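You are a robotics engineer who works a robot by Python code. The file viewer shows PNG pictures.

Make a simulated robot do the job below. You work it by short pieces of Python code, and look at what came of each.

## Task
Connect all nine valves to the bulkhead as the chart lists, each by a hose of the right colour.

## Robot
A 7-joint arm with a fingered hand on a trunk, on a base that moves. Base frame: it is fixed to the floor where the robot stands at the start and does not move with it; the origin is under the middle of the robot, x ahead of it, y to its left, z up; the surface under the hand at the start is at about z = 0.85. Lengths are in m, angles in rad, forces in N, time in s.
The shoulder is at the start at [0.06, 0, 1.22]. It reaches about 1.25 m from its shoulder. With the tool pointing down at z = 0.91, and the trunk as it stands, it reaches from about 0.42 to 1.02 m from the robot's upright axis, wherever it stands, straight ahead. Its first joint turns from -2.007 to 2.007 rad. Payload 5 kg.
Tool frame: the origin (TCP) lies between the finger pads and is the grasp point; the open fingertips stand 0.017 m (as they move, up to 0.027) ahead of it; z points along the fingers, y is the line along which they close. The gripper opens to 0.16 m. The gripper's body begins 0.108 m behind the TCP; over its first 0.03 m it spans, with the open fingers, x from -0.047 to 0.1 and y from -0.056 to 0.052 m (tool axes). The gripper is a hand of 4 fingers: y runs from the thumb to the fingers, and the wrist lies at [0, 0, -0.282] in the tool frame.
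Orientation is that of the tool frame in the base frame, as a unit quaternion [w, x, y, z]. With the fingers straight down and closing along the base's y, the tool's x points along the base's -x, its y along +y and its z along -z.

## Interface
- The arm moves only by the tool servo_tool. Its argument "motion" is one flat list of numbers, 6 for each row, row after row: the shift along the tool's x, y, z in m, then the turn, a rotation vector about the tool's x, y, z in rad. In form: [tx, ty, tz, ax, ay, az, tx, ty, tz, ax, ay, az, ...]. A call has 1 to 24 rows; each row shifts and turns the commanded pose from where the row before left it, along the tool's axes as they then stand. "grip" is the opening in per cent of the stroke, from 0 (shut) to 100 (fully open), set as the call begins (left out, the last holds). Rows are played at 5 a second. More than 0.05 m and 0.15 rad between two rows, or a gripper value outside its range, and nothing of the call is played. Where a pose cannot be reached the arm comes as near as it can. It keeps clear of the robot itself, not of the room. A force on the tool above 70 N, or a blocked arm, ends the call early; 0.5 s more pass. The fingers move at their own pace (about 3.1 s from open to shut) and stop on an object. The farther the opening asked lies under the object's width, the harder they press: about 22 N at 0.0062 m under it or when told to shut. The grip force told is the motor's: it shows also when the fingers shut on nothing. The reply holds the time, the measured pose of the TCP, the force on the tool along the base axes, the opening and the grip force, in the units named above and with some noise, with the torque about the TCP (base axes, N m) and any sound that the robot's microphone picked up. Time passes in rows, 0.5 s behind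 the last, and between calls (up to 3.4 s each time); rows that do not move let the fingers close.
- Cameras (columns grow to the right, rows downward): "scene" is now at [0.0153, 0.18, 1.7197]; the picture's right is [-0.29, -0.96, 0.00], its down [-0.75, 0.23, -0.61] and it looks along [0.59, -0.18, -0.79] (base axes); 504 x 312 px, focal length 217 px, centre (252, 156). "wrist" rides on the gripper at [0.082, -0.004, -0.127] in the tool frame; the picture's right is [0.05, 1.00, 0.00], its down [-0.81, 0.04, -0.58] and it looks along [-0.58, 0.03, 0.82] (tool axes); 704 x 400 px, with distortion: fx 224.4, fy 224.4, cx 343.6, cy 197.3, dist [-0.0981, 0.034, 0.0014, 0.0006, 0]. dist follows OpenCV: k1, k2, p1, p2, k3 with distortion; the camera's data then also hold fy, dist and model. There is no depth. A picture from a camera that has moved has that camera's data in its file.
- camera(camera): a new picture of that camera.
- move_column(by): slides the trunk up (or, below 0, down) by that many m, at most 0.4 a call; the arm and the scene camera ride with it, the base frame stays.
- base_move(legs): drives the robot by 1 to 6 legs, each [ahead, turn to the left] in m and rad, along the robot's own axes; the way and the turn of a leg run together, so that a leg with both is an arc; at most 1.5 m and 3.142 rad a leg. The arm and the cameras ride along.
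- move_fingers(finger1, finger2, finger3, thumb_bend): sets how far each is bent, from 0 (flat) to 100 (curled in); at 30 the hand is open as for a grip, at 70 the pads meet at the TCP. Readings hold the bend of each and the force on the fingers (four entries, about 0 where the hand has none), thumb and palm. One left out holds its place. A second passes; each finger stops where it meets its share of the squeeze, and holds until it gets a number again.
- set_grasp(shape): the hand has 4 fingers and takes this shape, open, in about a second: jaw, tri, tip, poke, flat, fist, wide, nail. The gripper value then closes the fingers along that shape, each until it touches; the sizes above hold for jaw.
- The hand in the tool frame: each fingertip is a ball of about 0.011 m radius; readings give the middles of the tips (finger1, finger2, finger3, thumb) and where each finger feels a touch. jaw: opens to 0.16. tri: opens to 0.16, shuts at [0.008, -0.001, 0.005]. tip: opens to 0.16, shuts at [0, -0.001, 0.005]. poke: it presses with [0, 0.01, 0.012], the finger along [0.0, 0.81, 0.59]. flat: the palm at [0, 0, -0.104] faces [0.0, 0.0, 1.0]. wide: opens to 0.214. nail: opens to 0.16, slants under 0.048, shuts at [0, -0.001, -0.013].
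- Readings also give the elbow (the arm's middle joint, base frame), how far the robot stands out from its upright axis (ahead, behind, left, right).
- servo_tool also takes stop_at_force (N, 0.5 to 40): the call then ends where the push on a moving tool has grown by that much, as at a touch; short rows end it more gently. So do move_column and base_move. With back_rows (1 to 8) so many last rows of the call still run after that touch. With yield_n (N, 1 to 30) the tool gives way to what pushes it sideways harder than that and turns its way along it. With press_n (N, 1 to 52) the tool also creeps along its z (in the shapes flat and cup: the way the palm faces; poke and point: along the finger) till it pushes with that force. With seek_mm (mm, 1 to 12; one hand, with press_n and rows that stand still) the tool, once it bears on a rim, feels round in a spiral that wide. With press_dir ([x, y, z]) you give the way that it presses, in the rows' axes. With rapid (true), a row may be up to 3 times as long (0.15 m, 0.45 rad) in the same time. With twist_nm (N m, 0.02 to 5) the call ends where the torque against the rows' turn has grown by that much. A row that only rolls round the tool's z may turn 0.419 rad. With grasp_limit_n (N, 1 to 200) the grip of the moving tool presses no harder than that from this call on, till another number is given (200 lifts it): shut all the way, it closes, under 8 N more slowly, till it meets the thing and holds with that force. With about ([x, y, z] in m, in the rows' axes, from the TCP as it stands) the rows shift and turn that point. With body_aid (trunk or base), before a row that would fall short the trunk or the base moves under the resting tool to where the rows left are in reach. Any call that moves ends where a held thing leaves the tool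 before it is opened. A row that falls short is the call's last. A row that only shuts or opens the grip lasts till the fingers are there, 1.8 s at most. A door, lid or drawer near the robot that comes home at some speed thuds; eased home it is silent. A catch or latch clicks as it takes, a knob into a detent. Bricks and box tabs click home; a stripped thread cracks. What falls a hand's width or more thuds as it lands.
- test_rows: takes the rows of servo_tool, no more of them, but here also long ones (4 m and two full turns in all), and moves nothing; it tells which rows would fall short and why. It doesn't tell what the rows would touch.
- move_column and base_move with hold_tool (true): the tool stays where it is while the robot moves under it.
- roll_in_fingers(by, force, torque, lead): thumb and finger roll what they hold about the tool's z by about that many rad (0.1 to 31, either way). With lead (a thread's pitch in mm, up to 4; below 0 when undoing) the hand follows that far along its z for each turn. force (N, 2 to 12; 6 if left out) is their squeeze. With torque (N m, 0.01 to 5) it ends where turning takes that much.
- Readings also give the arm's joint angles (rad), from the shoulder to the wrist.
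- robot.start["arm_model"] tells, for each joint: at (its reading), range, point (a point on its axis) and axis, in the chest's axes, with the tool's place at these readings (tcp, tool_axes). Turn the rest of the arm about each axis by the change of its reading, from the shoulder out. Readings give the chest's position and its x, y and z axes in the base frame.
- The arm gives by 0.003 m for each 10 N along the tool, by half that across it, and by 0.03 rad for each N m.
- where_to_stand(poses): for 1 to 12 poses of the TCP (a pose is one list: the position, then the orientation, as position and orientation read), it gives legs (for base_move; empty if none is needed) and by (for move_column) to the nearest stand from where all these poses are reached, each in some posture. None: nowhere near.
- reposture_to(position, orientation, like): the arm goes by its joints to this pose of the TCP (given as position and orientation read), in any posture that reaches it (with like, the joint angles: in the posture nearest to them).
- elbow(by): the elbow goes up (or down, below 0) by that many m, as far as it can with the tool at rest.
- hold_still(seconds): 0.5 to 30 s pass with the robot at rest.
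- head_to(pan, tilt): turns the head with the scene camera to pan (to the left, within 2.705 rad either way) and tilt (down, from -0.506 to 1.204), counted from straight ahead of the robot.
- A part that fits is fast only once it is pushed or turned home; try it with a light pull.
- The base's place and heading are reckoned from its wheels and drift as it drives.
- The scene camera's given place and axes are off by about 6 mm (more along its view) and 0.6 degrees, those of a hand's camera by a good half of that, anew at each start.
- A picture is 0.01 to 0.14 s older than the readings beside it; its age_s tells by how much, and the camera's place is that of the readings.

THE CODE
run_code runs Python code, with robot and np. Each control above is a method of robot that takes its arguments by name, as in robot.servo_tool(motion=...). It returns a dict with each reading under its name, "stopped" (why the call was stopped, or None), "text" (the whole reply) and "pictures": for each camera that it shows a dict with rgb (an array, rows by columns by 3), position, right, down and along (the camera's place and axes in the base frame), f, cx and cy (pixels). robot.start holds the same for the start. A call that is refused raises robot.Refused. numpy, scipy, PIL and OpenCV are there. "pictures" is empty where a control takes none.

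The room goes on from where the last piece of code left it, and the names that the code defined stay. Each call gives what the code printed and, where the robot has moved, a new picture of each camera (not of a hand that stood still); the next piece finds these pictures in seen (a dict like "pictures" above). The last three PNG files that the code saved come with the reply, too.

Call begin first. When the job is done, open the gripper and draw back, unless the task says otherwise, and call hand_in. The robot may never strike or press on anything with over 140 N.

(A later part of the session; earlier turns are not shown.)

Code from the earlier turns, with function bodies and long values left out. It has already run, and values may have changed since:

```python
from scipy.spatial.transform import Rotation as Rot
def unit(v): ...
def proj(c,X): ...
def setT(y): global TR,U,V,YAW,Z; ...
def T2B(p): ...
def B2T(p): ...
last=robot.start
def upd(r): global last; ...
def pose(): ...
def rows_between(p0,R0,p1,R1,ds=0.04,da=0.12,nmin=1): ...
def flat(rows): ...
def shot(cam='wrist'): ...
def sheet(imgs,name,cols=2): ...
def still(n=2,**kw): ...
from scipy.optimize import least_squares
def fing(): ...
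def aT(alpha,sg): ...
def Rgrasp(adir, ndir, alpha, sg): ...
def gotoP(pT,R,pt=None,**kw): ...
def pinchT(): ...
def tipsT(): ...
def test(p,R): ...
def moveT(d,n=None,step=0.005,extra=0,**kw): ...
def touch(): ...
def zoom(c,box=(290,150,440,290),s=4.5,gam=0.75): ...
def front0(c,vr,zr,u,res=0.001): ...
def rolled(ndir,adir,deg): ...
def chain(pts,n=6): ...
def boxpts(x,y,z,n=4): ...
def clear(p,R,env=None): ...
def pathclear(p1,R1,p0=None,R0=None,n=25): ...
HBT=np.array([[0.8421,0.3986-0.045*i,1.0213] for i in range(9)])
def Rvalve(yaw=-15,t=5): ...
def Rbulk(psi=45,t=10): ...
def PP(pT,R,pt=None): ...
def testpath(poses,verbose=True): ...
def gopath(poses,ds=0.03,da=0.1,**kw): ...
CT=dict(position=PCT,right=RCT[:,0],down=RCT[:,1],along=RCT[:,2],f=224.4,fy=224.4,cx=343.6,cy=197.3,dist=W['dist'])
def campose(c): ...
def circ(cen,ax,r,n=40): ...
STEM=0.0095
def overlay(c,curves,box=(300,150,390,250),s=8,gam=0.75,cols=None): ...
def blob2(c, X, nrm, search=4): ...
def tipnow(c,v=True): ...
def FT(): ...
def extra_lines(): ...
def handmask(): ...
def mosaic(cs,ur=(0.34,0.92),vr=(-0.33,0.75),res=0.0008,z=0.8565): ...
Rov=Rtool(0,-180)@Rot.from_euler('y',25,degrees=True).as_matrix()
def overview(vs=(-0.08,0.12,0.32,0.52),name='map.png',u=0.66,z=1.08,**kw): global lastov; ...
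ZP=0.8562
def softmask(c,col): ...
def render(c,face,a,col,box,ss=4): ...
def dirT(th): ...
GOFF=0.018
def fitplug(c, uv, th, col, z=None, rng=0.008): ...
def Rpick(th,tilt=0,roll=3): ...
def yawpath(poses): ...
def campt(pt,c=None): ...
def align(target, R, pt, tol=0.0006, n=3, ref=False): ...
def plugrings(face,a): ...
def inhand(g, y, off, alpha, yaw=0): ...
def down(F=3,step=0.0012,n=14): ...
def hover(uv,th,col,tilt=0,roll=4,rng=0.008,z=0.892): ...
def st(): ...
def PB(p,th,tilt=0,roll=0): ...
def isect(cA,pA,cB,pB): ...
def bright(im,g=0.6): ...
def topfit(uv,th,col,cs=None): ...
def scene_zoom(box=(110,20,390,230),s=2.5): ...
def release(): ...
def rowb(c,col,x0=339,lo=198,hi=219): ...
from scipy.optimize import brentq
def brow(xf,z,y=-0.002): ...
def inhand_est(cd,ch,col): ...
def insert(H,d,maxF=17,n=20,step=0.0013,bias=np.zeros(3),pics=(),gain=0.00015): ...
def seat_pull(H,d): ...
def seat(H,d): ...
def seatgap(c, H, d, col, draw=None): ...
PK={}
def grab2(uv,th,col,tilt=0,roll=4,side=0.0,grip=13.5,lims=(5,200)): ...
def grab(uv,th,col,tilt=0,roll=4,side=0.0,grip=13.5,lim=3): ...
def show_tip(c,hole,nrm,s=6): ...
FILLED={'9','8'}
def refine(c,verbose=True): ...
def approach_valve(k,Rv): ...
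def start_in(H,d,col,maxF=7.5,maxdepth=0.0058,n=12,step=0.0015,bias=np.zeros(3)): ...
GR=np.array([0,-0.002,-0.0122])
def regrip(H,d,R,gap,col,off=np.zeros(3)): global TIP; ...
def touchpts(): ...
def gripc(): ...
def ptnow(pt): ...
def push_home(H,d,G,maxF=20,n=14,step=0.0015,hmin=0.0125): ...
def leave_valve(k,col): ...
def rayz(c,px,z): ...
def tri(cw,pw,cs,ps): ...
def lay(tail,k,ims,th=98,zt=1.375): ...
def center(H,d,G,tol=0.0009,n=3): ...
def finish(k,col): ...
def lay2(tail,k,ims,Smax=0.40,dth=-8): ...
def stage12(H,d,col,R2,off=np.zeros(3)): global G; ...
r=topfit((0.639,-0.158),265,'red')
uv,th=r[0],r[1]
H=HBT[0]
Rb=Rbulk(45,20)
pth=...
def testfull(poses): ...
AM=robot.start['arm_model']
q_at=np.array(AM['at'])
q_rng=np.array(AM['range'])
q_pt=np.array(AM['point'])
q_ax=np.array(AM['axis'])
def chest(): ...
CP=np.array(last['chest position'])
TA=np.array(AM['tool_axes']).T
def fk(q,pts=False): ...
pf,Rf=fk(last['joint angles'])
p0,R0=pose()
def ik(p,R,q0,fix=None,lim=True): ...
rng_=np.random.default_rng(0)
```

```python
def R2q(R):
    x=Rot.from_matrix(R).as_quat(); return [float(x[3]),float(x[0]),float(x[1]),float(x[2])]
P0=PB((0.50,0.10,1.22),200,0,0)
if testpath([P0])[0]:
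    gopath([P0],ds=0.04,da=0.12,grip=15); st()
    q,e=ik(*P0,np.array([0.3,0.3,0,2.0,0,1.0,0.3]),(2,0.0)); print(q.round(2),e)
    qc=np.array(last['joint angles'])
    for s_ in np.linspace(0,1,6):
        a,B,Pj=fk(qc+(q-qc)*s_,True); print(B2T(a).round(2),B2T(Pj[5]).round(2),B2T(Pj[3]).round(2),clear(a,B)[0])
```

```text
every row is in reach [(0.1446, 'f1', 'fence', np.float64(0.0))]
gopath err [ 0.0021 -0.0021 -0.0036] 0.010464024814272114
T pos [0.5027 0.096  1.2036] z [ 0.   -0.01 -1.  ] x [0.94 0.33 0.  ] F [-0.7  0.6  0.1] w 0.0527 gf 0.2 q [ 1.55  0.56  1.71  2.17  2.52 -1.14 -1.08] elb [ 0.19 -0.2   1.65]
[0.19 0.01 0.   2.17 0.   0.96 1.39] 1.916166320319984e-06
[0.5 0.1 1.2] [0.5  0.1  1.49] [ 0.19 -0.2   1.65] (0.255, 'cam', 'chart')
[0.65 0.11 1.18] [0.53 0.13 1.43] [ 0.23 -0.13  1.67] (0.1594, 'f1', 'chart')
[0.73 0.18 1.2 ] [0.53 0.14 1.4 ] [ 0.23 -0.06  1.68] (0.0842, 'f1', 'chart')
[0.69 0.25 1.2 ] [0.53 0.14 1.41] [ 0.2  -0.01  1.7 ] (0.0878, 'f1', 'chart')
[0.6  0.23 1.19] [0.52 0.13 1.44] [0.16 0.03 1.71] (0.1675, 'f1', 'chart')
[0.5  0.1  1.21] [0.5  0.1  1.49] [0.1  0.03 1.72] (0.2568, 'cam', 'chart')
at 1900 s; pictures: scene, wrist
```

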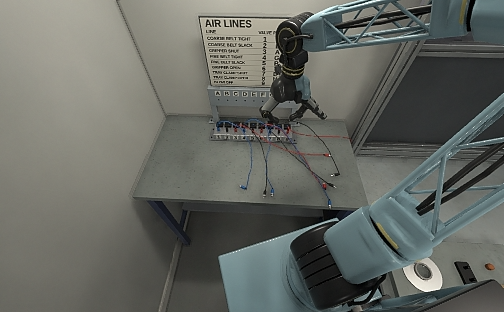

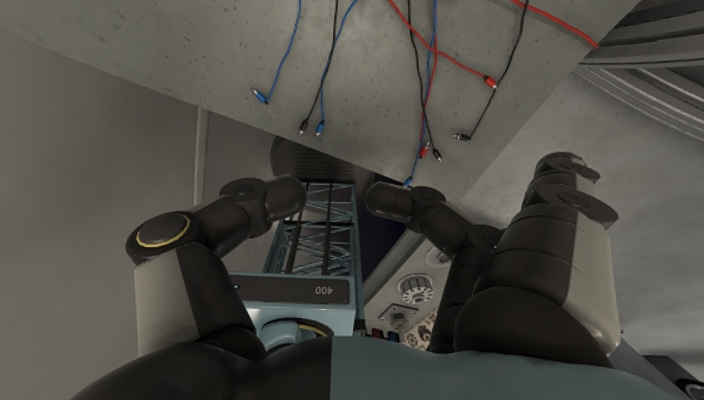

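```python
P0=PB((0.46,0.10,1.22),200,0,0); gopath([P0],ds=0.03)
P1=PB((0.49,0.08,1.17),215,0,0)
q,e=ik(*P1,np.array([0.3,0.3,0,2.0,0,1.0,1.1]),(2,0.0)); print(q.round(2),e)
r=upd(robot.reposture_to(position=[float(x) for x in P1[0]],orientation=R2q(P1[1]),like=[float(x) for x in q])); st(); print(extra_lines())
print(testfull(pth[1:]))
```

```text
gopath err [-0.0001  0.0041  0.0004] 0.010214007137614223
[0.23 0.05 0.   2.26 0.   0.83 1.09] 4.81436519948208e-07
Traceback (most recent call last):
  File "code148", line 5, in <module>
    r=upd(robot.reposture_to(position=[float(x) for x in P1[0]],orientation=R2q(P1[1]),like=[float(x) for x in q])); st(); print(extra_lines())
          ~~~~~~~~~~~~~~~~~~^^^^^^^^^^^^^^^^^^^^^^^^^^^^^^^^^^^^^^^^^^^^^^^^^^^^^^^^^^^^^^^^^^^^^^^^^^^^^^^^^^^^^^
Refused: it found no way there; nothing moved
at 1901 s; pictures: scene, wrist
```

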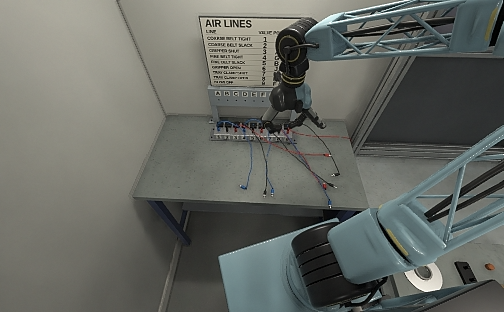

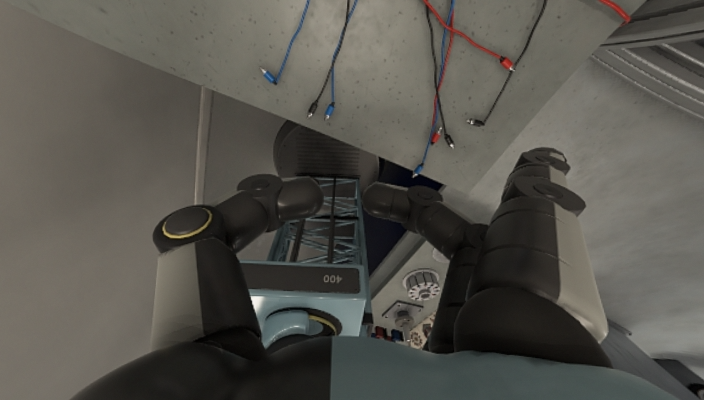

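```python
def jointmove(q,n=4,minc=0.07):
    qc=np.array(last['joint angles']); cl=[clear(*fk(qc+(q-qc)*s_))[0] for s_ in np.linspace(0,1,17)]
    print('min clear',min(cl))
    if min(cl)[0]<minc: return False
    for s_ in np.linspace(0,1,n+1)[1:]:
        qi=qc+(q-qc)*s_; a,B=fk(qi)
        try: upd(robot.reposture_to(position=[float(x) for x in a],orientation=R2q(B),like=[float(x) for x in qi]))
        except robot.Refused as e: print('refused',s_,e); return False
        print(np.round(last['joint angles'],2),qi.round(2),FT())
    return True
print(jointmove(q)); st()
print(testfull(pth[1:]))
```

```text
min clear (0.1044, 'f1', 'chart')
[ 1.28  0.48  1.4   2.26  1.87 -0.68 -0.46] [ 1.28  0.48  1.41  2.26  1.87 -0.67 -0.47] [ 0.1  1.1 -0.4]
[ 0.91  0.33  0.92  2.26  1.22 -0.17  0.08] [ 0.93  0.34  0.94  2.26  1.24 -0.17  0.05] [-0.5  0.3 -0.3]
[0.57 0.19 0.46 2.26 0.63 0.34 0.56] [0.58 0.19 0.47 2.26 0.62 0.33 0.57] [-0.5  0.   0.5]
[ 0.38  0.05  0.16  2.26 -0.01  0.83  1.1 ] [0.23 0.05 0.   2.26 0.   0.83 1.09] [ 0.2  0.8 -0.4]
True
T pos [0.4921 0.0782 1.1582] z [-0.  0. -1.] x [0.82 0.57 0.  ] F [ 0.2  0.8 -0.4] w 0.0233 gf 0.0 q [ 0.38  0.05  0.16  2.26 -0.01  0.83  1.1 ] elb [0.12 0.03 1.72]
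every row is in reach
fingertips at the last pose, as now bent (base frame): [[0.877, 0.202, 1.104], [0.878, 0.119, 1.036], [0.926, 0.168, 1.116], [0.865, 0.086, 1.005]]
at 1910 s; pictures: scene, wrist
```

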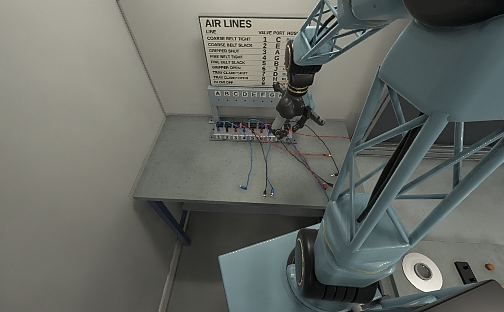

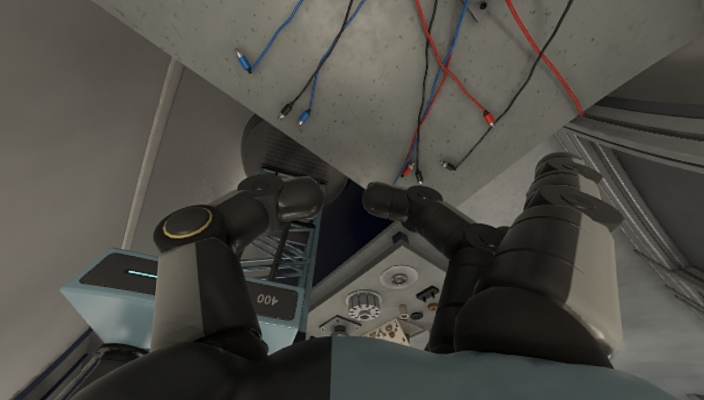

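```python
path=[PB((0.62,-0.12,1.02),250,15,3),PB((uv[0],uv[1],0.94),th,20,5)]
o,cl=testpath(path)
if o:
    gopath(path,ds=0.03,da=0.1,grip=15)
    uv,th,q_,ims0=hover(uv,th,'red',20,5); st(); sheet(ims0,'g0.png')
    if q_>0.85:
        ok,ims=grab(uv,th,'red',tilt=20,roll=5,side=0.0,grip=13)
        print(ok); fing(); sheet(ims,'g.png',cols=4)
```

```text
every row is in reach [(0.1464, 'f1', 'back', np.float64(1.0)), (0.0774, 'th', 'table', np.float64(1.0))]
fit [ 0.6399 -0.1568] 265.8 0.91
T pos [ 0.6438 -0.1591  0.8817] z [ 0.06 -0.35 -0.94] x [ 0.1   0.94 -0.34] F [-0.5  0.3 -0.4] w 0.0233 gf 0.0 q [ 0.37  0.75 -0.16  2.03 -0.76  0.35  0.68] elb [0.43 0.01 1.56]
down [ 0.6395 -0.1562  0.8646] [-0.5 -0.2  5.3] 206.8
shut [2.3, 2.3, 0.0, 0.0, 3.4, 0.0] [-0.2  0.3  4.2] 207.5
    touch: [[0.0331, 0.1146, 0.0005], [0.0027, 0.0039, -0.0078], -, [0.003, -0.0108, -0.0072]]
held [0.0, 9.0, 0.0, 0.0, 8.8, 0.1] 203.5
    touch: [-, [0.0005, 0.0044, -0.0022], -, [-0.0007, -0.0076, -0.0019]]
True
fingers w 0.1258 bend [5.0, 74.0, 4.0, 59.0] tips [[0.0304, 0.1215, -0.012], [-0.0008, 0.0112, -0.0103], [-0.0302, 0.1238, -0.0133], [0.0003, -0.0164, -0.0127]] ff [0.0, 9.0, 0.0, 0.0, 8.8, 0.1] gf 8.9
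at 1936 s; pictures: scene, wrist, g0.png, g.png
```

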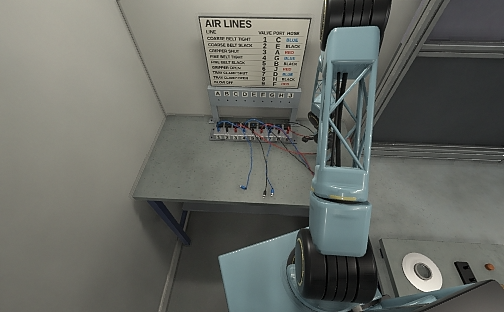

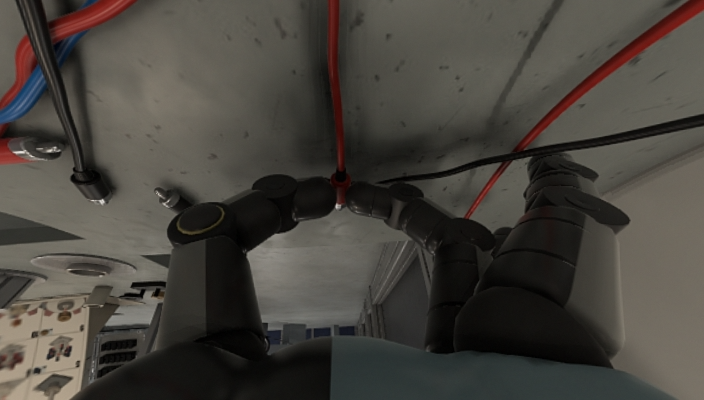

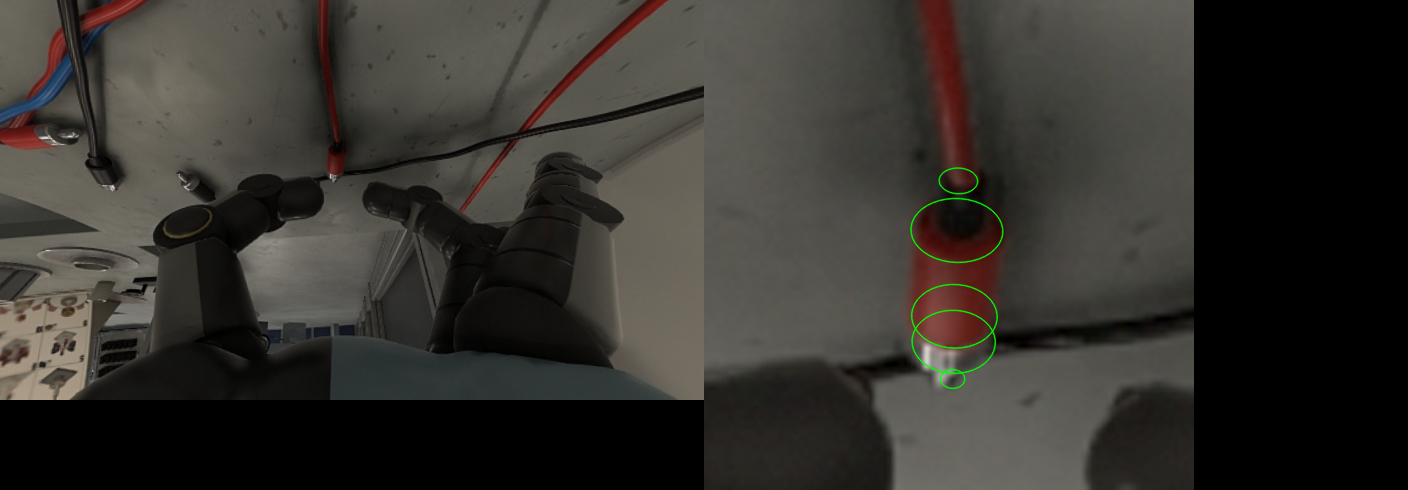

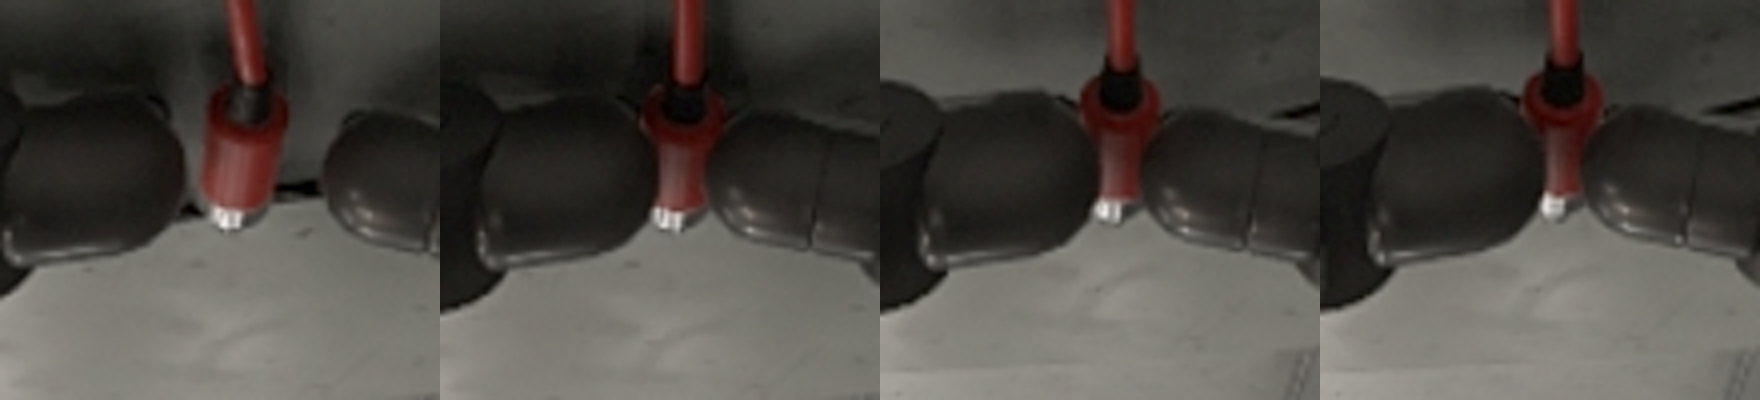

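```python
H=HBT[0]; Rb=Rbulk(45,20)
path=[PB((0.635,-0.13,0.96),th,20,3),PB((0.62,-0.02,1.09),th+10,20,0),PB((0.62,0.18,1.15),320,20,0),PP(H+[-0.12,-0.03,0.05],Rb,GR),PP(H-[0.075,0,0],Rb,GR)]
o,cl=testpath(path)
if o and cl[0]>0.005:
    gopath(path[:1],ds=0.012); gopath(path[1:],ds=0.018,da=0.07); st(); print(extra_lines(),last['finger forces'])
    c=shot(); sheet([overlay(c,[],(305,160,375,230),8),scene_zoom((190,80,350,210),4.3)],'g.png')
```

```text
every row is in reach [(0.0156, 'th', 'table', np.float64(0.0)), (0.0835, 'f1', 'plate', np.float64(0.67)), (0.0855, 'f3', 'plate', np.float64(0.08)), (0.1033, 'f3', 'chart', np.float64(1.0)), (0.0541, 'f3', 'plate', np.float64(1.0))]
gopath err [-0.0004 -0.0015  0.0049] 0.006280913849085687
T pos [0.7709 0.4067 1.0195] z [ 0.34  0.67 -0.66] x [-0.94  0.24 -0.24] F [ 0.3 -1.2 -0.1] w 0.1259 gf 9.3 q [ 0.7   0.97  0.91  1.84 -0.58  0.03 -0.77] elb [ 0.47 -0.09  1.48]
[] [0.1, 9.1, 0.0, 0.0, 9.0, 0.0]
at 1950 s; pictures: scene, wrist, g.png
```

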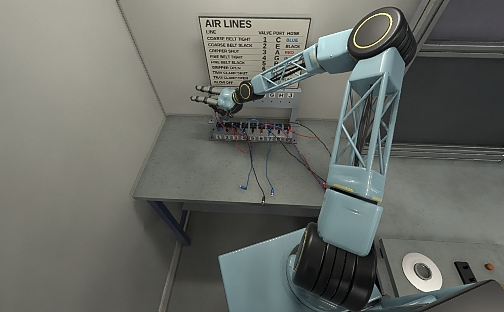

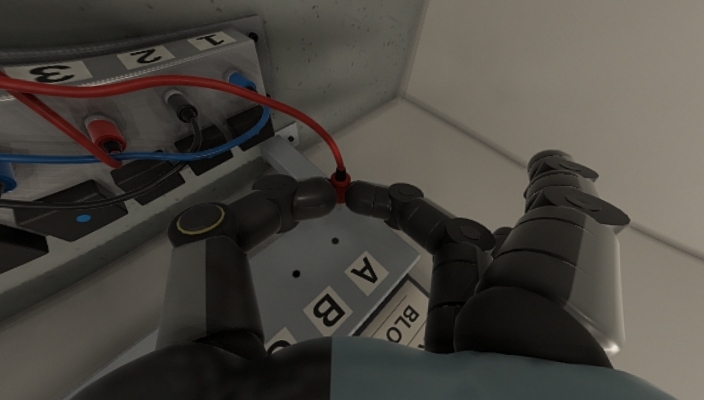

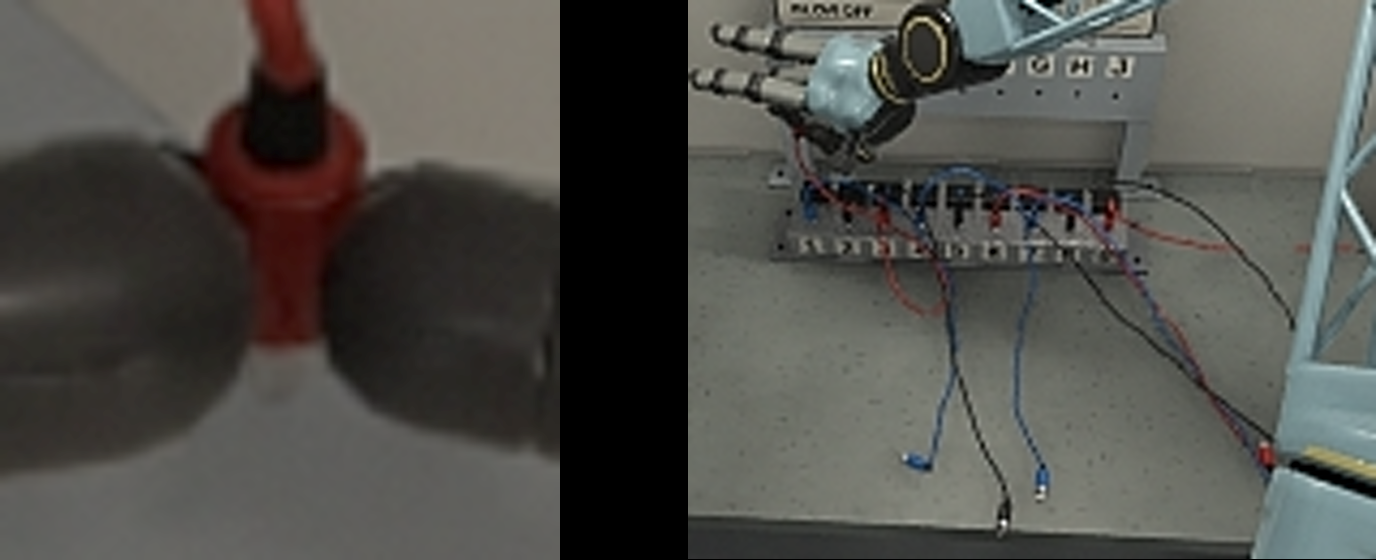

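```python
def edge_row(face,a):
    r=proj(CT,circ(face-a*0.006,a,0.0066)); return r[:,1].max()
def pose_from_row(row,alpha,z0,y=-0.0016,yaw=0):
    a=unit(aT(alpha,-1)+np.array([0,np.tan(np.radians(yaw)),0])); P=np.array([0,y,z0])
    g=brentq(lambda g:edge_row(P+a*g,a)-row,0.0,0.035); return P+a*g,a,g
row=rowb(c,'red',lo=195); print(row)
ims=[]
for al,z0 in ((70,-0.002),(75,-0.002),(80,-0.002),(70,-0.005),(75,-0.005),(80,-0.005)):
    f,a,g=pose_from_row(row,al,z0); print(al,z0,round(g,4),(f+a*STEM).round(4))
    ims.append(overlay(c,[proj(CT,r) for r in plugrings(f,a)],(315,160,365,220),9,gam=0.6))
sheet(ims,'g.png',cols=3)
# pose at the moment of closing on the table
p_,R_=campose(PK['down']); aw=T2B(dirT(th)); print('table pose in hand',((T2B(np.array([uv[0],uv[1],ZP])+dirT(th)*GOFF)-p_)@R_).round(4),(aw@R_).round(3),GOFF)
```

```text
202.77477890989164
70 -0.002 0.0139 [-0.022  -0.0016  0.006 ]
75 -0.002 0.0136 [-0.0223 -0.0016  0.004 ]
80 -0.002 0.0134 [-0.0226 -0.0016  0.002 ]
70 -0.005 0.0107 [-0.019  -0.0016  0.0019]
75 -0.005 0.0107 [-0.0195 -0.0016  0.0002]
80 -0.005 0.0108 [-0.02   -0.0016 -0.0015]
table pose in hand [-0.0156 -0.0014  0.0011] [-0.94   0.001  0.341] 0.018
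at 1950 s; pictures: g.png
```

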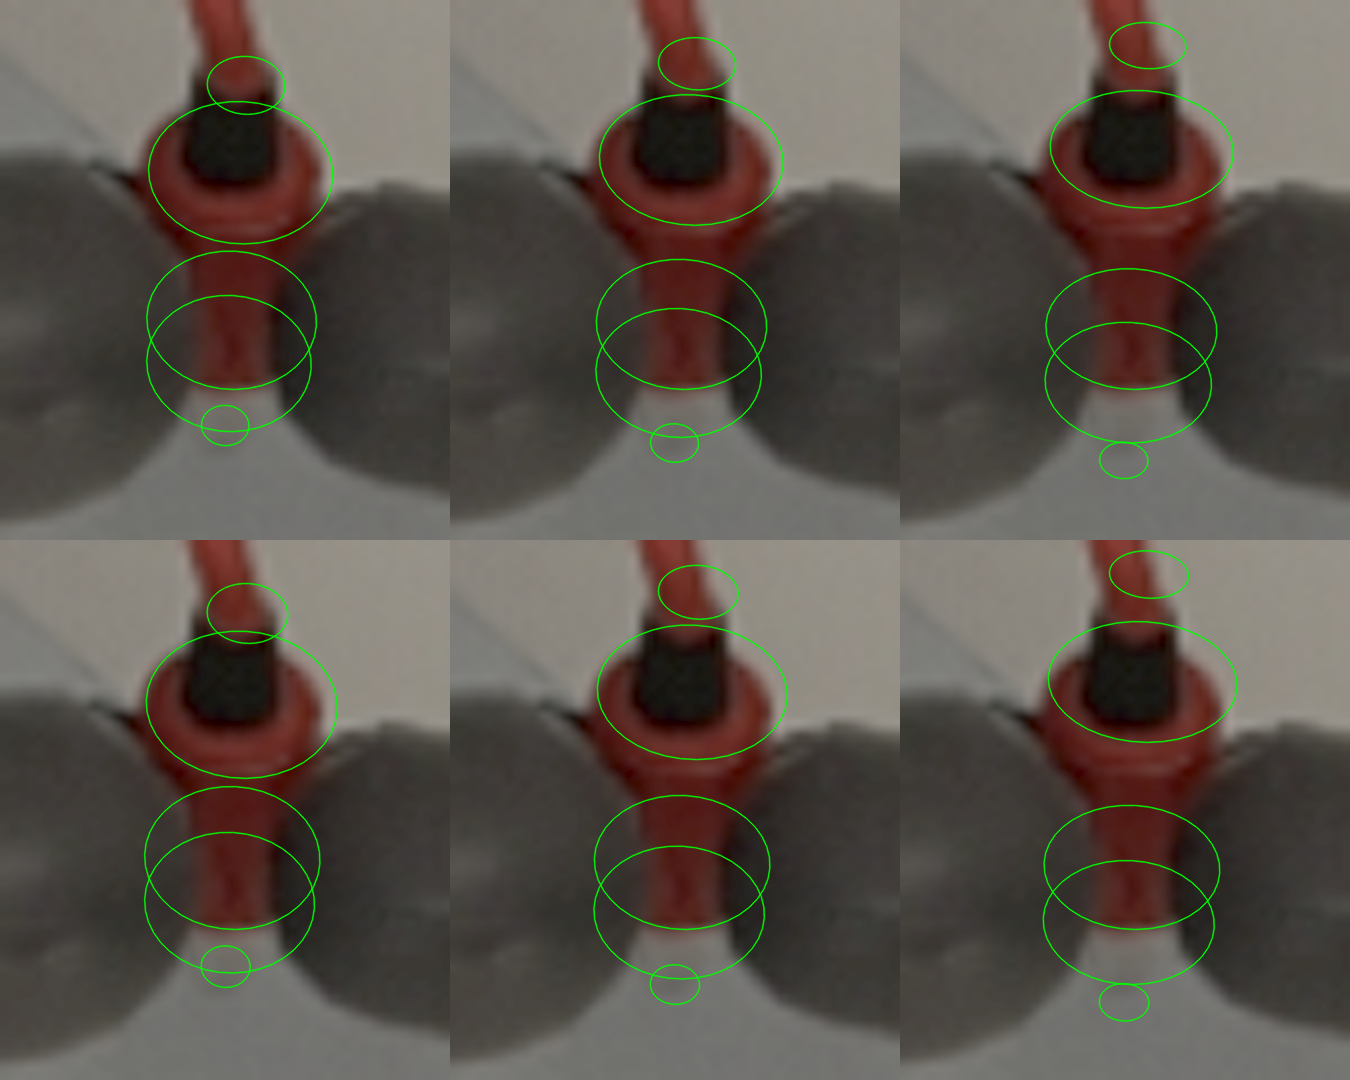

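```python
f,aP,g=pose_from_row(row,70.5,-0.0008,y=-0.0022); TIP=f+aP*STEM; print(TIP)
print(clear(*PP(H+[0.004,0,0],Rb,TIP))[:4])
gopath([PP(H-[0.015,0,0],Rb,TIP)],ds=0.008); print(FT())
c,e=align(H-[0.004,0,0],Rb,TIP,tol=0.0006,n=3,ref=True); print(e,FT()); print(tipnow(c)-H); st()
sheet(show_tip(c,H,U),'g.png',cols=2)
```

```text
[-0.0233 -0.0022  0.0075]
[(0.0099, 'palm', 'plate'), (0.0125, 'th', 'plate'), (0.0146, 'f2', 'plate'), (0.0146, 'f3', 'chart')]
[-0.2  0.3  0.4]
[-0.0003 -0.0004  0.0006] [-0.6  0.1  0.3]
refine B res 0.07 d [-0.0002 -0.001  -0.001 ] [-0.0002  0.0017 -0.0014]
[-0.0037  0.0004 -0.0006]
T pos [0.8148 0.4019 1.0217] z [ 0.34  0.67 -0.66] x [-0.94  0.25 -0.23] F [-0.6  0.1  0.3] w 0.1259 gf 8.8 q [ 0.71  1.04  0.96  1.73 -0.6   0.14 -0.8 ] elb [ 0.48 -0.1   1.45]
at 1954 s; pictures: scene, wrist, g.png
```

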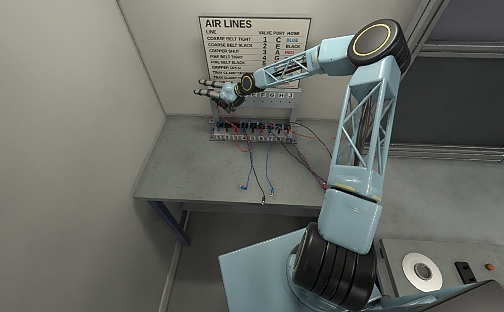

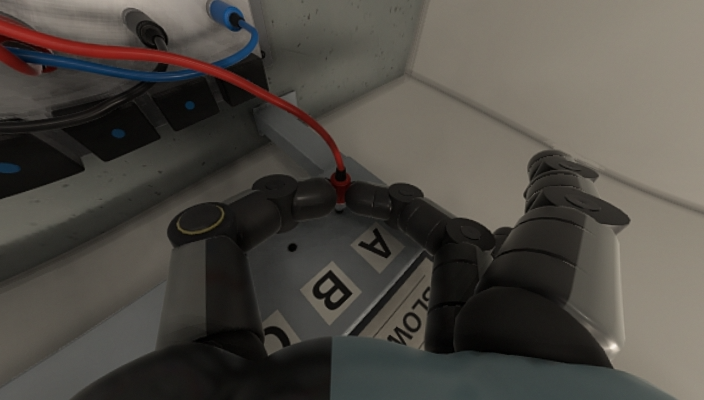

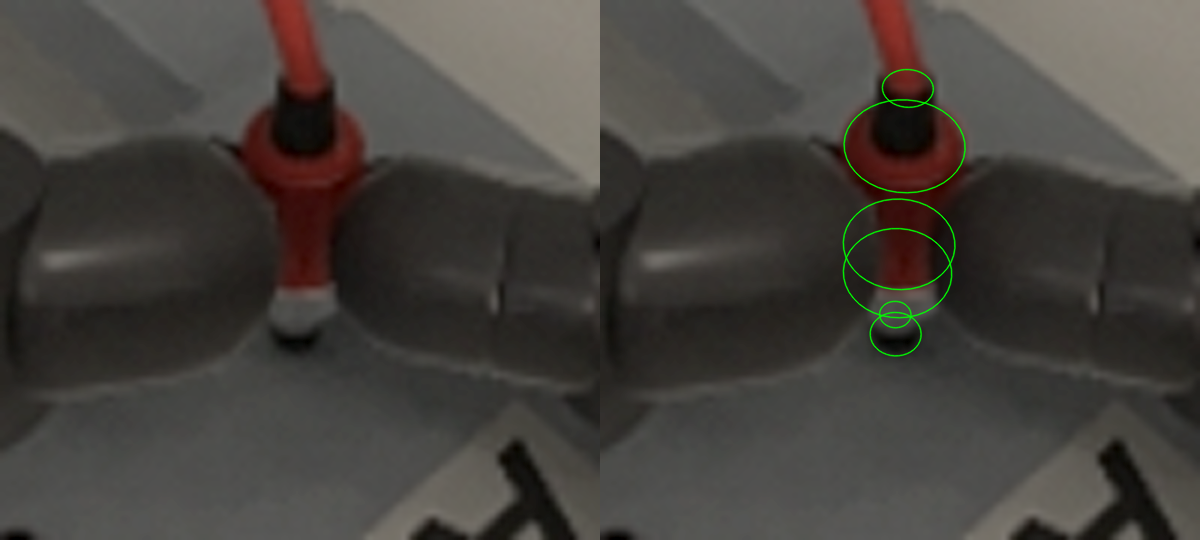

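```python
def rowb(c,col,x0=339,lo=195,hi=219):
    f=c['rgb'][:,x0-2:x0+3].astype(float)
    if col=='black': p=np.log(f.mean(2).mean(1)+5)
    else:
        m=f.mean(1)+4; p=-(m.max(1)-m.min(1))/m.max(1)
    d=np.diff(p); k=lo+np.argmax(d[lo:hi]); w=np.clip(d[k-1:k+2],0,None)
    return k+0.5+(w*np.array([-1,0,1])).sum()/w.sum()
c,depth,slip=start_in(H,(1,0,0),'red',maxF=5.0,step=0.0013)
print(depth,slip,last['finger forces']); sheet(show_tip(c,H,U),'g.png',cols=2)
```

```text
0 [-1.3  0.5 -0.9] [-0.6 -0.  -0.4] -0.0 []
1 [ 0.1  0.6 -1.3] [-0.3 -0.1 -0.2] 0.0 []
2 [ 0.1  0.6 -1.1] [ 0.2 -0.4  0. ] -0.0 []
3 [2.  2.2 0.1] [-0.2  0.1  0. ] 0.0 []
4 [3.6 1.6 0.1] [-0.2  0.1 -0.4] 0.0 []
5 [ 3.8  1.6 -0.3] [-1.3 -0.4 -1.2] -0.9 []
6 [5.6 2.8 0. ] [-3.7 -0.2 -1. ] -0.9 []
7 [5.  1.5 0.3] [-3.5 -1.3 -1.6] -1.3 []
8 [ 7.8 -0.1  0.2] [-4.2 -0.8 -0.4] -2.5 []
0.0077630228155362024 -2.530568650688565 [0.0, 9.1, 0.0, 0.0, 9.2, 0.0]
at 1960 s; pictures: scene, wrist, g.png
```

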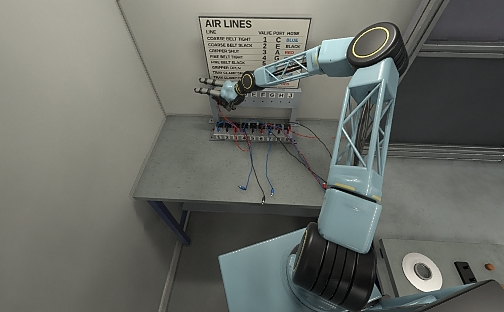

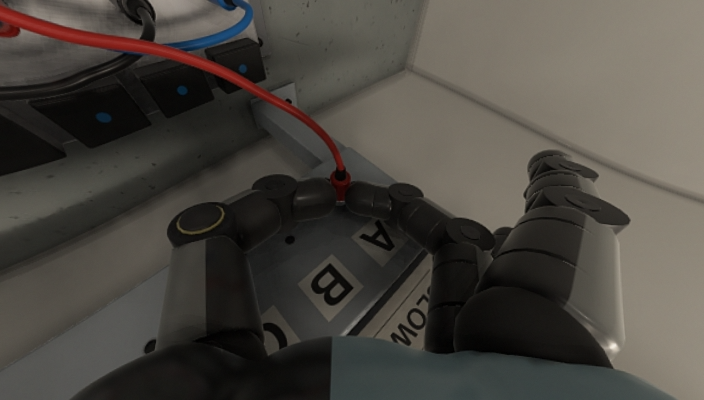

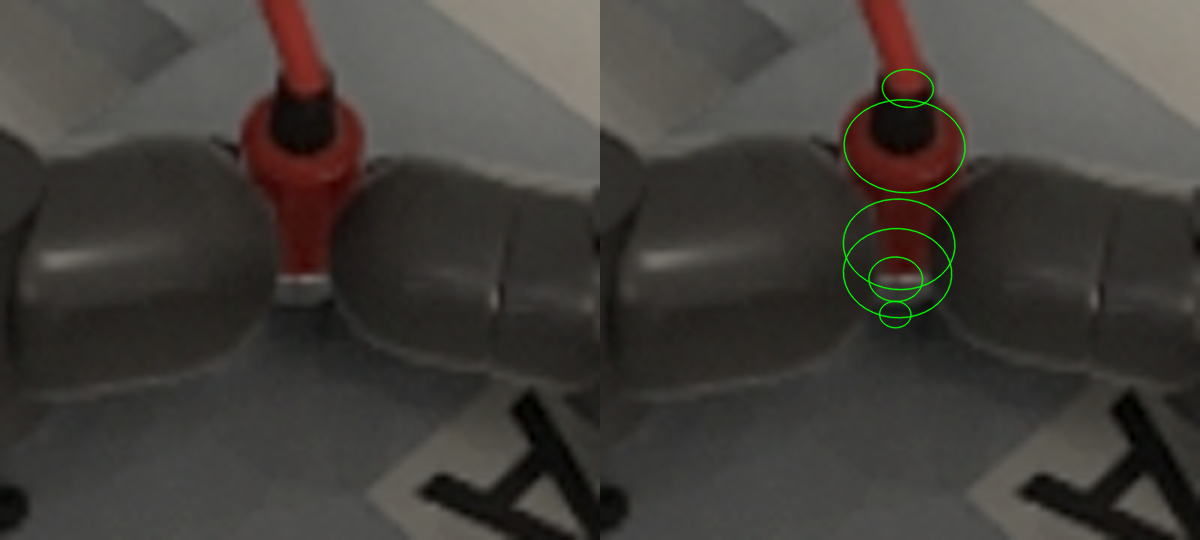

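```python
print('gap held',seatgap(c,H,(1,0,0),'red'))
still(6,grip=14); print('open',FT(),extra_lines()); c=shot(); g=seatgap(c,H,(1,0,0),'red'); print('gap',g)
cr=refine(c,False)
def onaxis(cr,H,gap): return [proj(cr,r) for r in plugrings(T2B(H-[gap,0,0]),U)]
sheet([overlay(c,[],(290,145,390,245),6),overlay(c,onaxis(cr,H,g-0.001),(290,145,390,245),6)],'g.png')
```

```text
gap held 0.004419766654923621
open [-0.6 -0.2 -0.2] []
gap 0.004380833657771831
at 1963 s; pictures: scene, wrist, g.png
```

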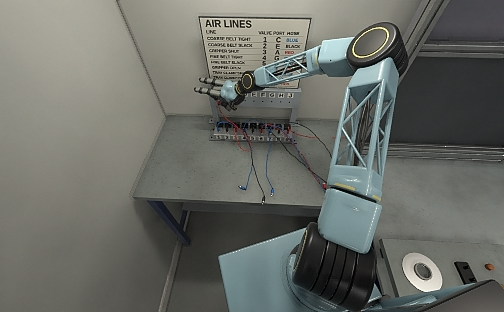

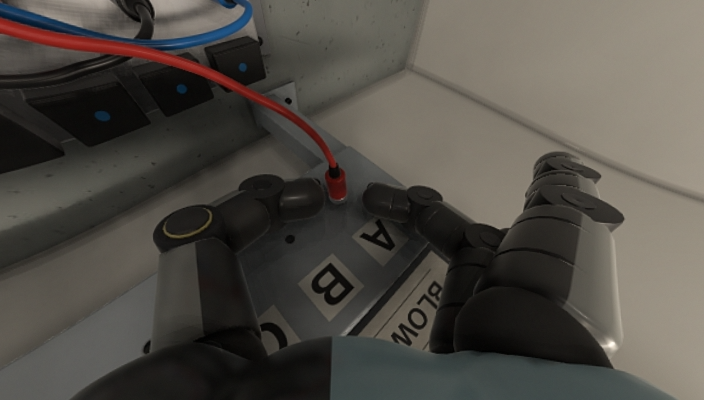

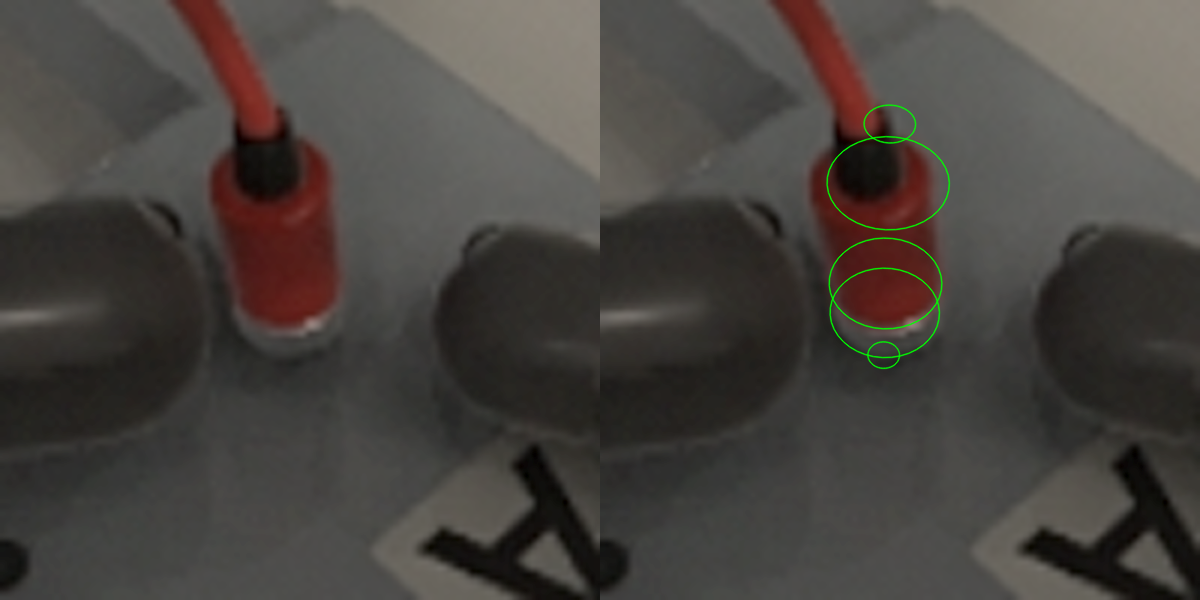

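```python
R2=Rbulk(45,24)
ims=regrip(H,(1,0,0),R2,0.005,'red',off=np.array([0,0.0,-0.0018]))
G=gripc(); print('G',G,'over axis',((ptnow(G)-H)*1000).round(1)); st()
sheet(ims,'g.png')
```

```text
at [ 0.0001 -0.0011 -0.    ] [0.8 0.6 0.8] []
[0.0, 19.2, 0.0, 0.0, 19.0, 0.0] [0.3 0.4 0.2]
    touch: [-, [-0.0007, 0.0032, -0.0139], -, [0.0007, -0.0102, -0.0146]]
TIP [-0.0259 -0.0011 -0.0028]
G [ 0.     -0.0035 -0.0142] over axis [-23.8  -1.8  -1.8]
T pos [0.8245 0.4098 1.0121] z [ 0.4   0.65 -0.65] x [-0.91  0.28 -0.29] F [ 0.7 -0.2  0.5] w 0.1285 gf 19.8 q [ 0.64  1.    0.85  1.74 -0.59  0.01 -0.76] elb [ 0.48 -0.07  1.47]
at 1968 s; pictures: scene, wrist, g.png
```

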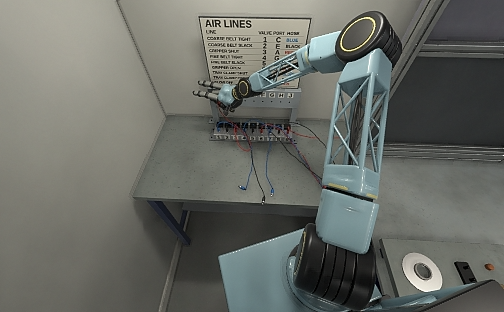

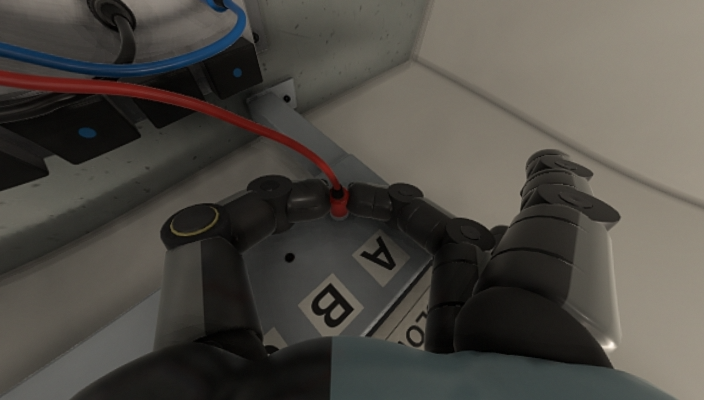

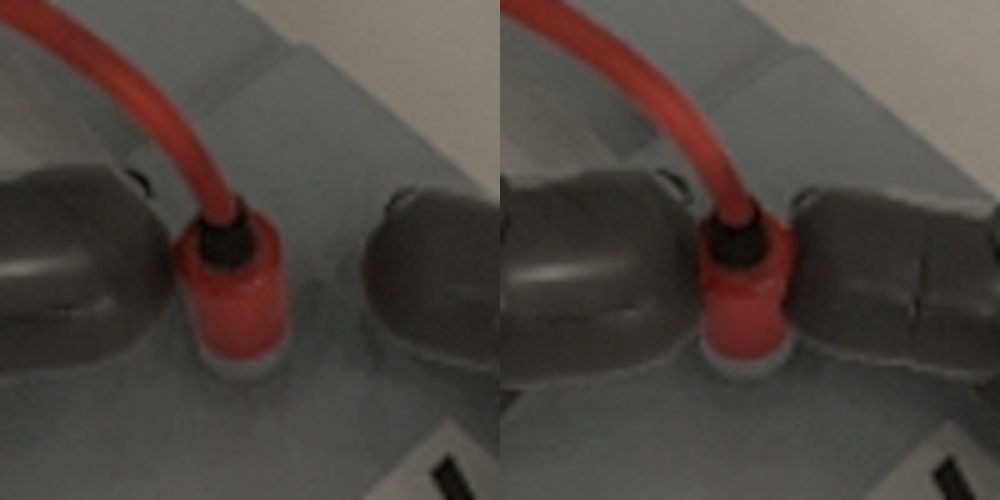

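```python
center(H,(1,0,0),G)
sn=push_home(H,(1,0,0),G); print(sn); st()
c=shot(); print('gap',seatgap(c,H,(1,0,0),'red')); sheet([overlay(c,[],(290,145,390,245),6)],'g.png',cols=1)
```

```text
center [-23.8  -1.8  -1.8] [-0.7 -0.6 -1.2]
center [-23.9  -1.   -0.3] [-3.4 -1.8 -1.8]
0 [-23.    0.3  -0.4] [-5.5 -1.9 -1.6] [0.0, 18.9, 0.0, 21.8, 0.0] []
1 [-21.4  -0.1  -0.1] [-7.5 -2.  -2.4] [0.0, 19.1, 0.0, 22.1, 0.0] []
2 [-21.6  -0.1   0.4] [-9.2 -1.7 -2.5] [0.0, 19.4, 0.0, 22.2, 0.0] []
3 [-20.   -0.4  -0.3] [-10.1  -1.7  -1.5] [0.0, 19.8, 0.1, 21.8, 0.0] []
4 [-19.2   0.6   1.5] [-12.   -1.5  -2. ] [0.0, 19.7, 0.1, 22.4, 0.0] []
5 [-17.3   1.4  -0.8] [-8.9 -0.3 -0.8] [0.1, 20.3, 0.1, 21.3, 0.0] ['heard: snap']
6 [-15.6   0.3   0.5] [-10.7  -0.5  -2.5] [0.0, 19.9, 0.0, 21.9, 0.0] []
7 [-15.2   0.6   0.1] [-14.5  -0.4  -2.5] [0.0, 20.1, 0.0, 21.8, 0.0] []
True
T pos [0.8308 0.4101 1.0136] z [ 0.41  0.65 -0.65] x [-0.91  0.28 -0.29] F [-13.3  -1.   -1.8] w 0.1312 gf 21.1 q [ 0.63  1.01  0.86  1.71 -0.59  0.03 -0.76] elb [ 0.48 -0.07  1.46]
gap -0.0018037349998114363
at 1975 s; pictures: scene, wrist, g.png
```

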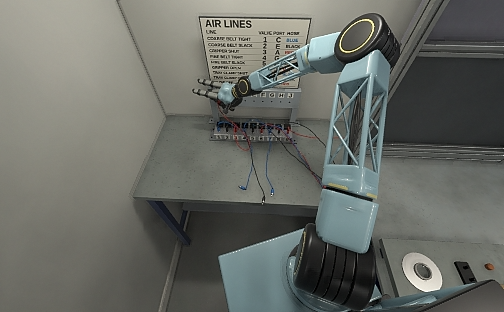

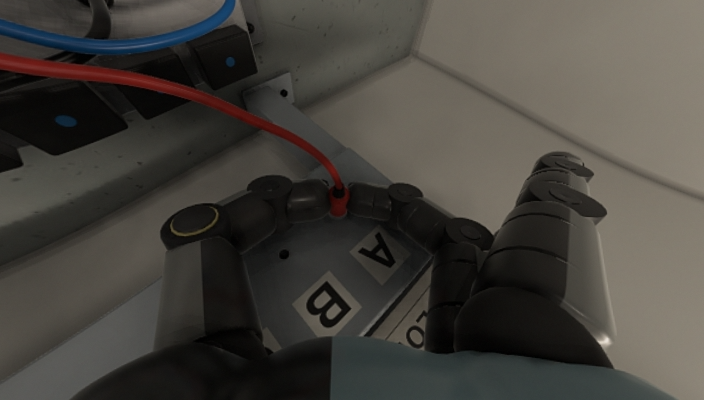

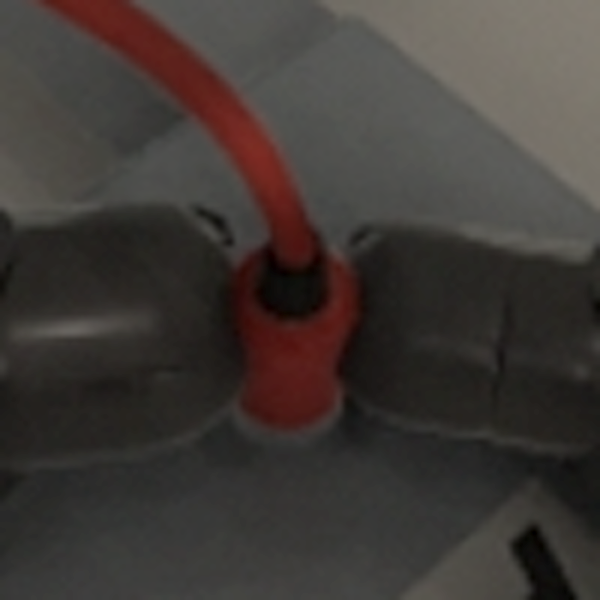

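```python
def leave_port(i,col):
    H=HBT[i]
    still(6,grip=14); print('open',FT(),extra_lines()); ims=[overlay(shot(),[],(290,135,390,235),5)]
    p,R=pose(); d=-B2T(R[:,2]); d[0]=0; d=unit(d)
    moveT(d*0.014+[-0.005,0,0],step=0.006); moveT(d*0.025+[-0.005,0,0],step=0.008,extra=1)
    c=shot(); ims+=[overlay(c,[],(290,115,390,215),5)]; print('gap',seatgap(c,H,(1,0,0),col),FT(),extra_lines())
    moveT(d*0.03+[-0.06,0,0.02],step=0.015); print(FT(),extra_lines()); ims+=[shot()['rgb']]
    return ims
ims=leave_port(0,'red'); FILLED.add('A')
sheet(ims,'g.png',cols=3)
path=[PB((0.62,0.25,1.15),320,10,0),PB((0.55,0.08,1.15),260,5,0),PP((0.62,0.12,1.14),Rov)]
o,cl=testpath(path)
if o:
    gopath(path,ds=0.035,da=0.12); overview(vs=(0.25,-0.08),u=0.63,z=1.14); st()
```

```text
open [-3.4 -0.  -0.5] []
gap 0.0003891574143755419 [ 0.4 -0.6  0.6] []
[0.3 0.2 0.4] []
every row is in reach [(0.065, 'f3', 'chart', np.float64(0.0)), (0.1265, 'f3', 'chart', np.float64(0.08)), (0.1594, 'f1', 'plate', np.float64(0.21))]
T pos [ 0.6317 -0.0831  1.138 ] z [ 0.42 -0.   -0.91] x [0.91 0.   0.42] F [ 0.3  0.1 -0.4] w 0.1598 gf 0.1 q [0.73 0.17 0.17 2.24 0.21 0.32 1.17] elb [ 0.18 -0.02  1.7 ]
at 1993 s; pictures: scene, wrist, map.png
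```

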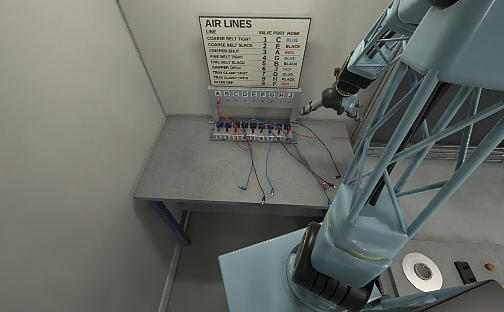

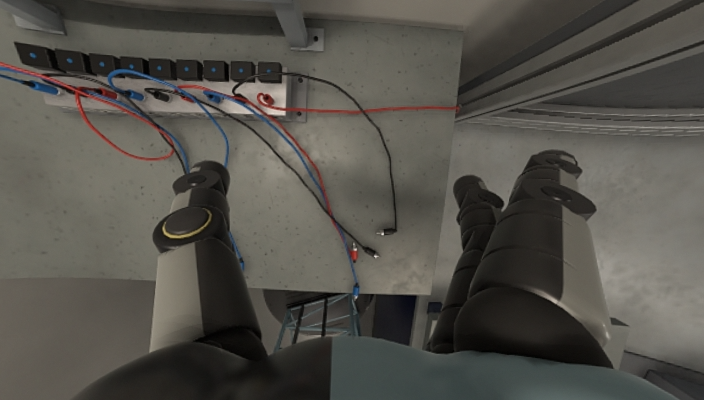

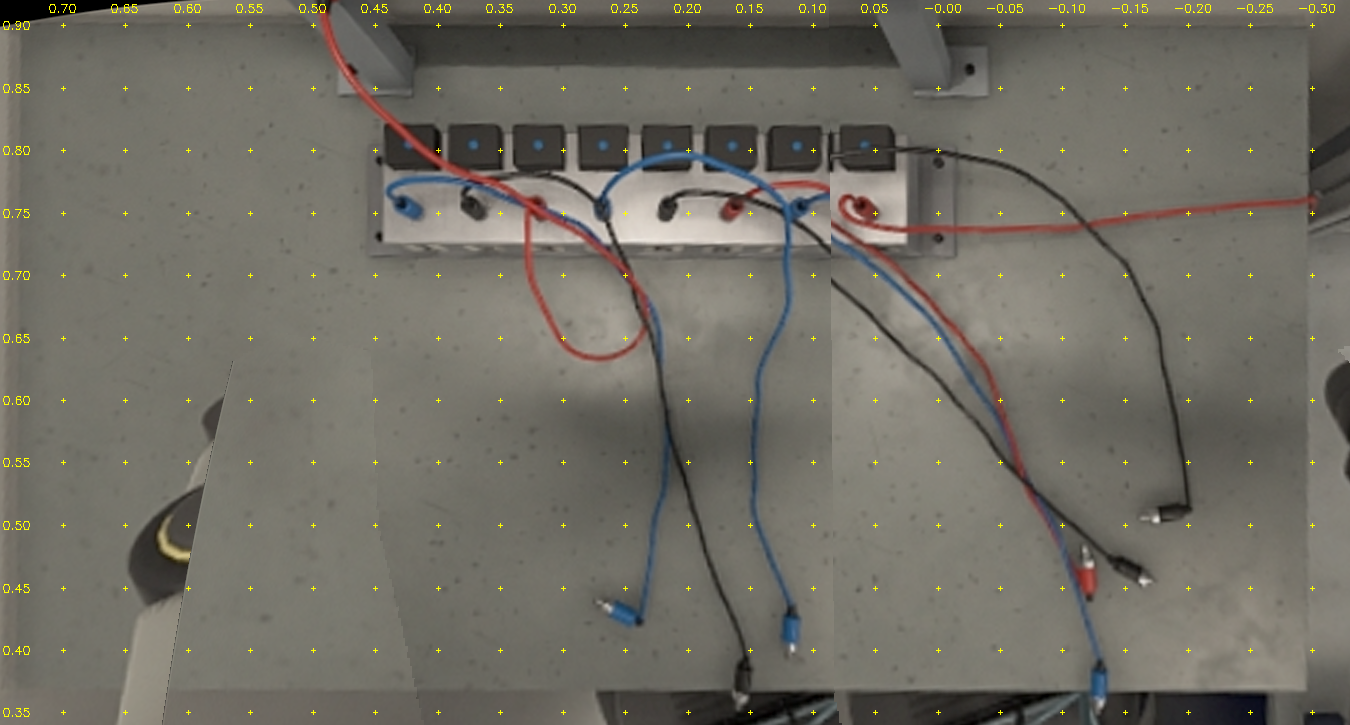

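```python
r=topfit((0.464,-0.152),240,'black'); uv,th=r[0],r[1]
path=[PB((0.50,-0.12,1.03),th,15,3),PB((uv[0],uv[1],0.94),th,20,6)]
o,cl=testpath(path)
if o:
    gopath(path,ds=0.03,da=0.1,grip=15)
    uv,th,q_,ims0=hover(uv,th,'black',20,6); st(); sheet(ims0,'g0.png')
```

```text
topfit [ 0.4675 -0.1497] 239.7 0.79
every row is in reach [(0.1584, 'f1', 'fence', np.float64(0.08)), (0.0768, 'th', 'table', np.float64(1.0))]
fit [ 0.4743 -0.1376] 238.6 0.58
T pos [ 0.4687 -0.1576  0.8784] z [-0.09 -0.34 -0.94] x [ 0.51  0.79 -0.34] F [ 0.9  0.3 -0.3] w 0.0244 gf 0.1 q [ 0.32  0.66 -0.25  2.35 -0.89  0.27  1.26] elb [0.4  0.02 1.59]
at 1998 s; pictures: scene, wrist, g0.png
```

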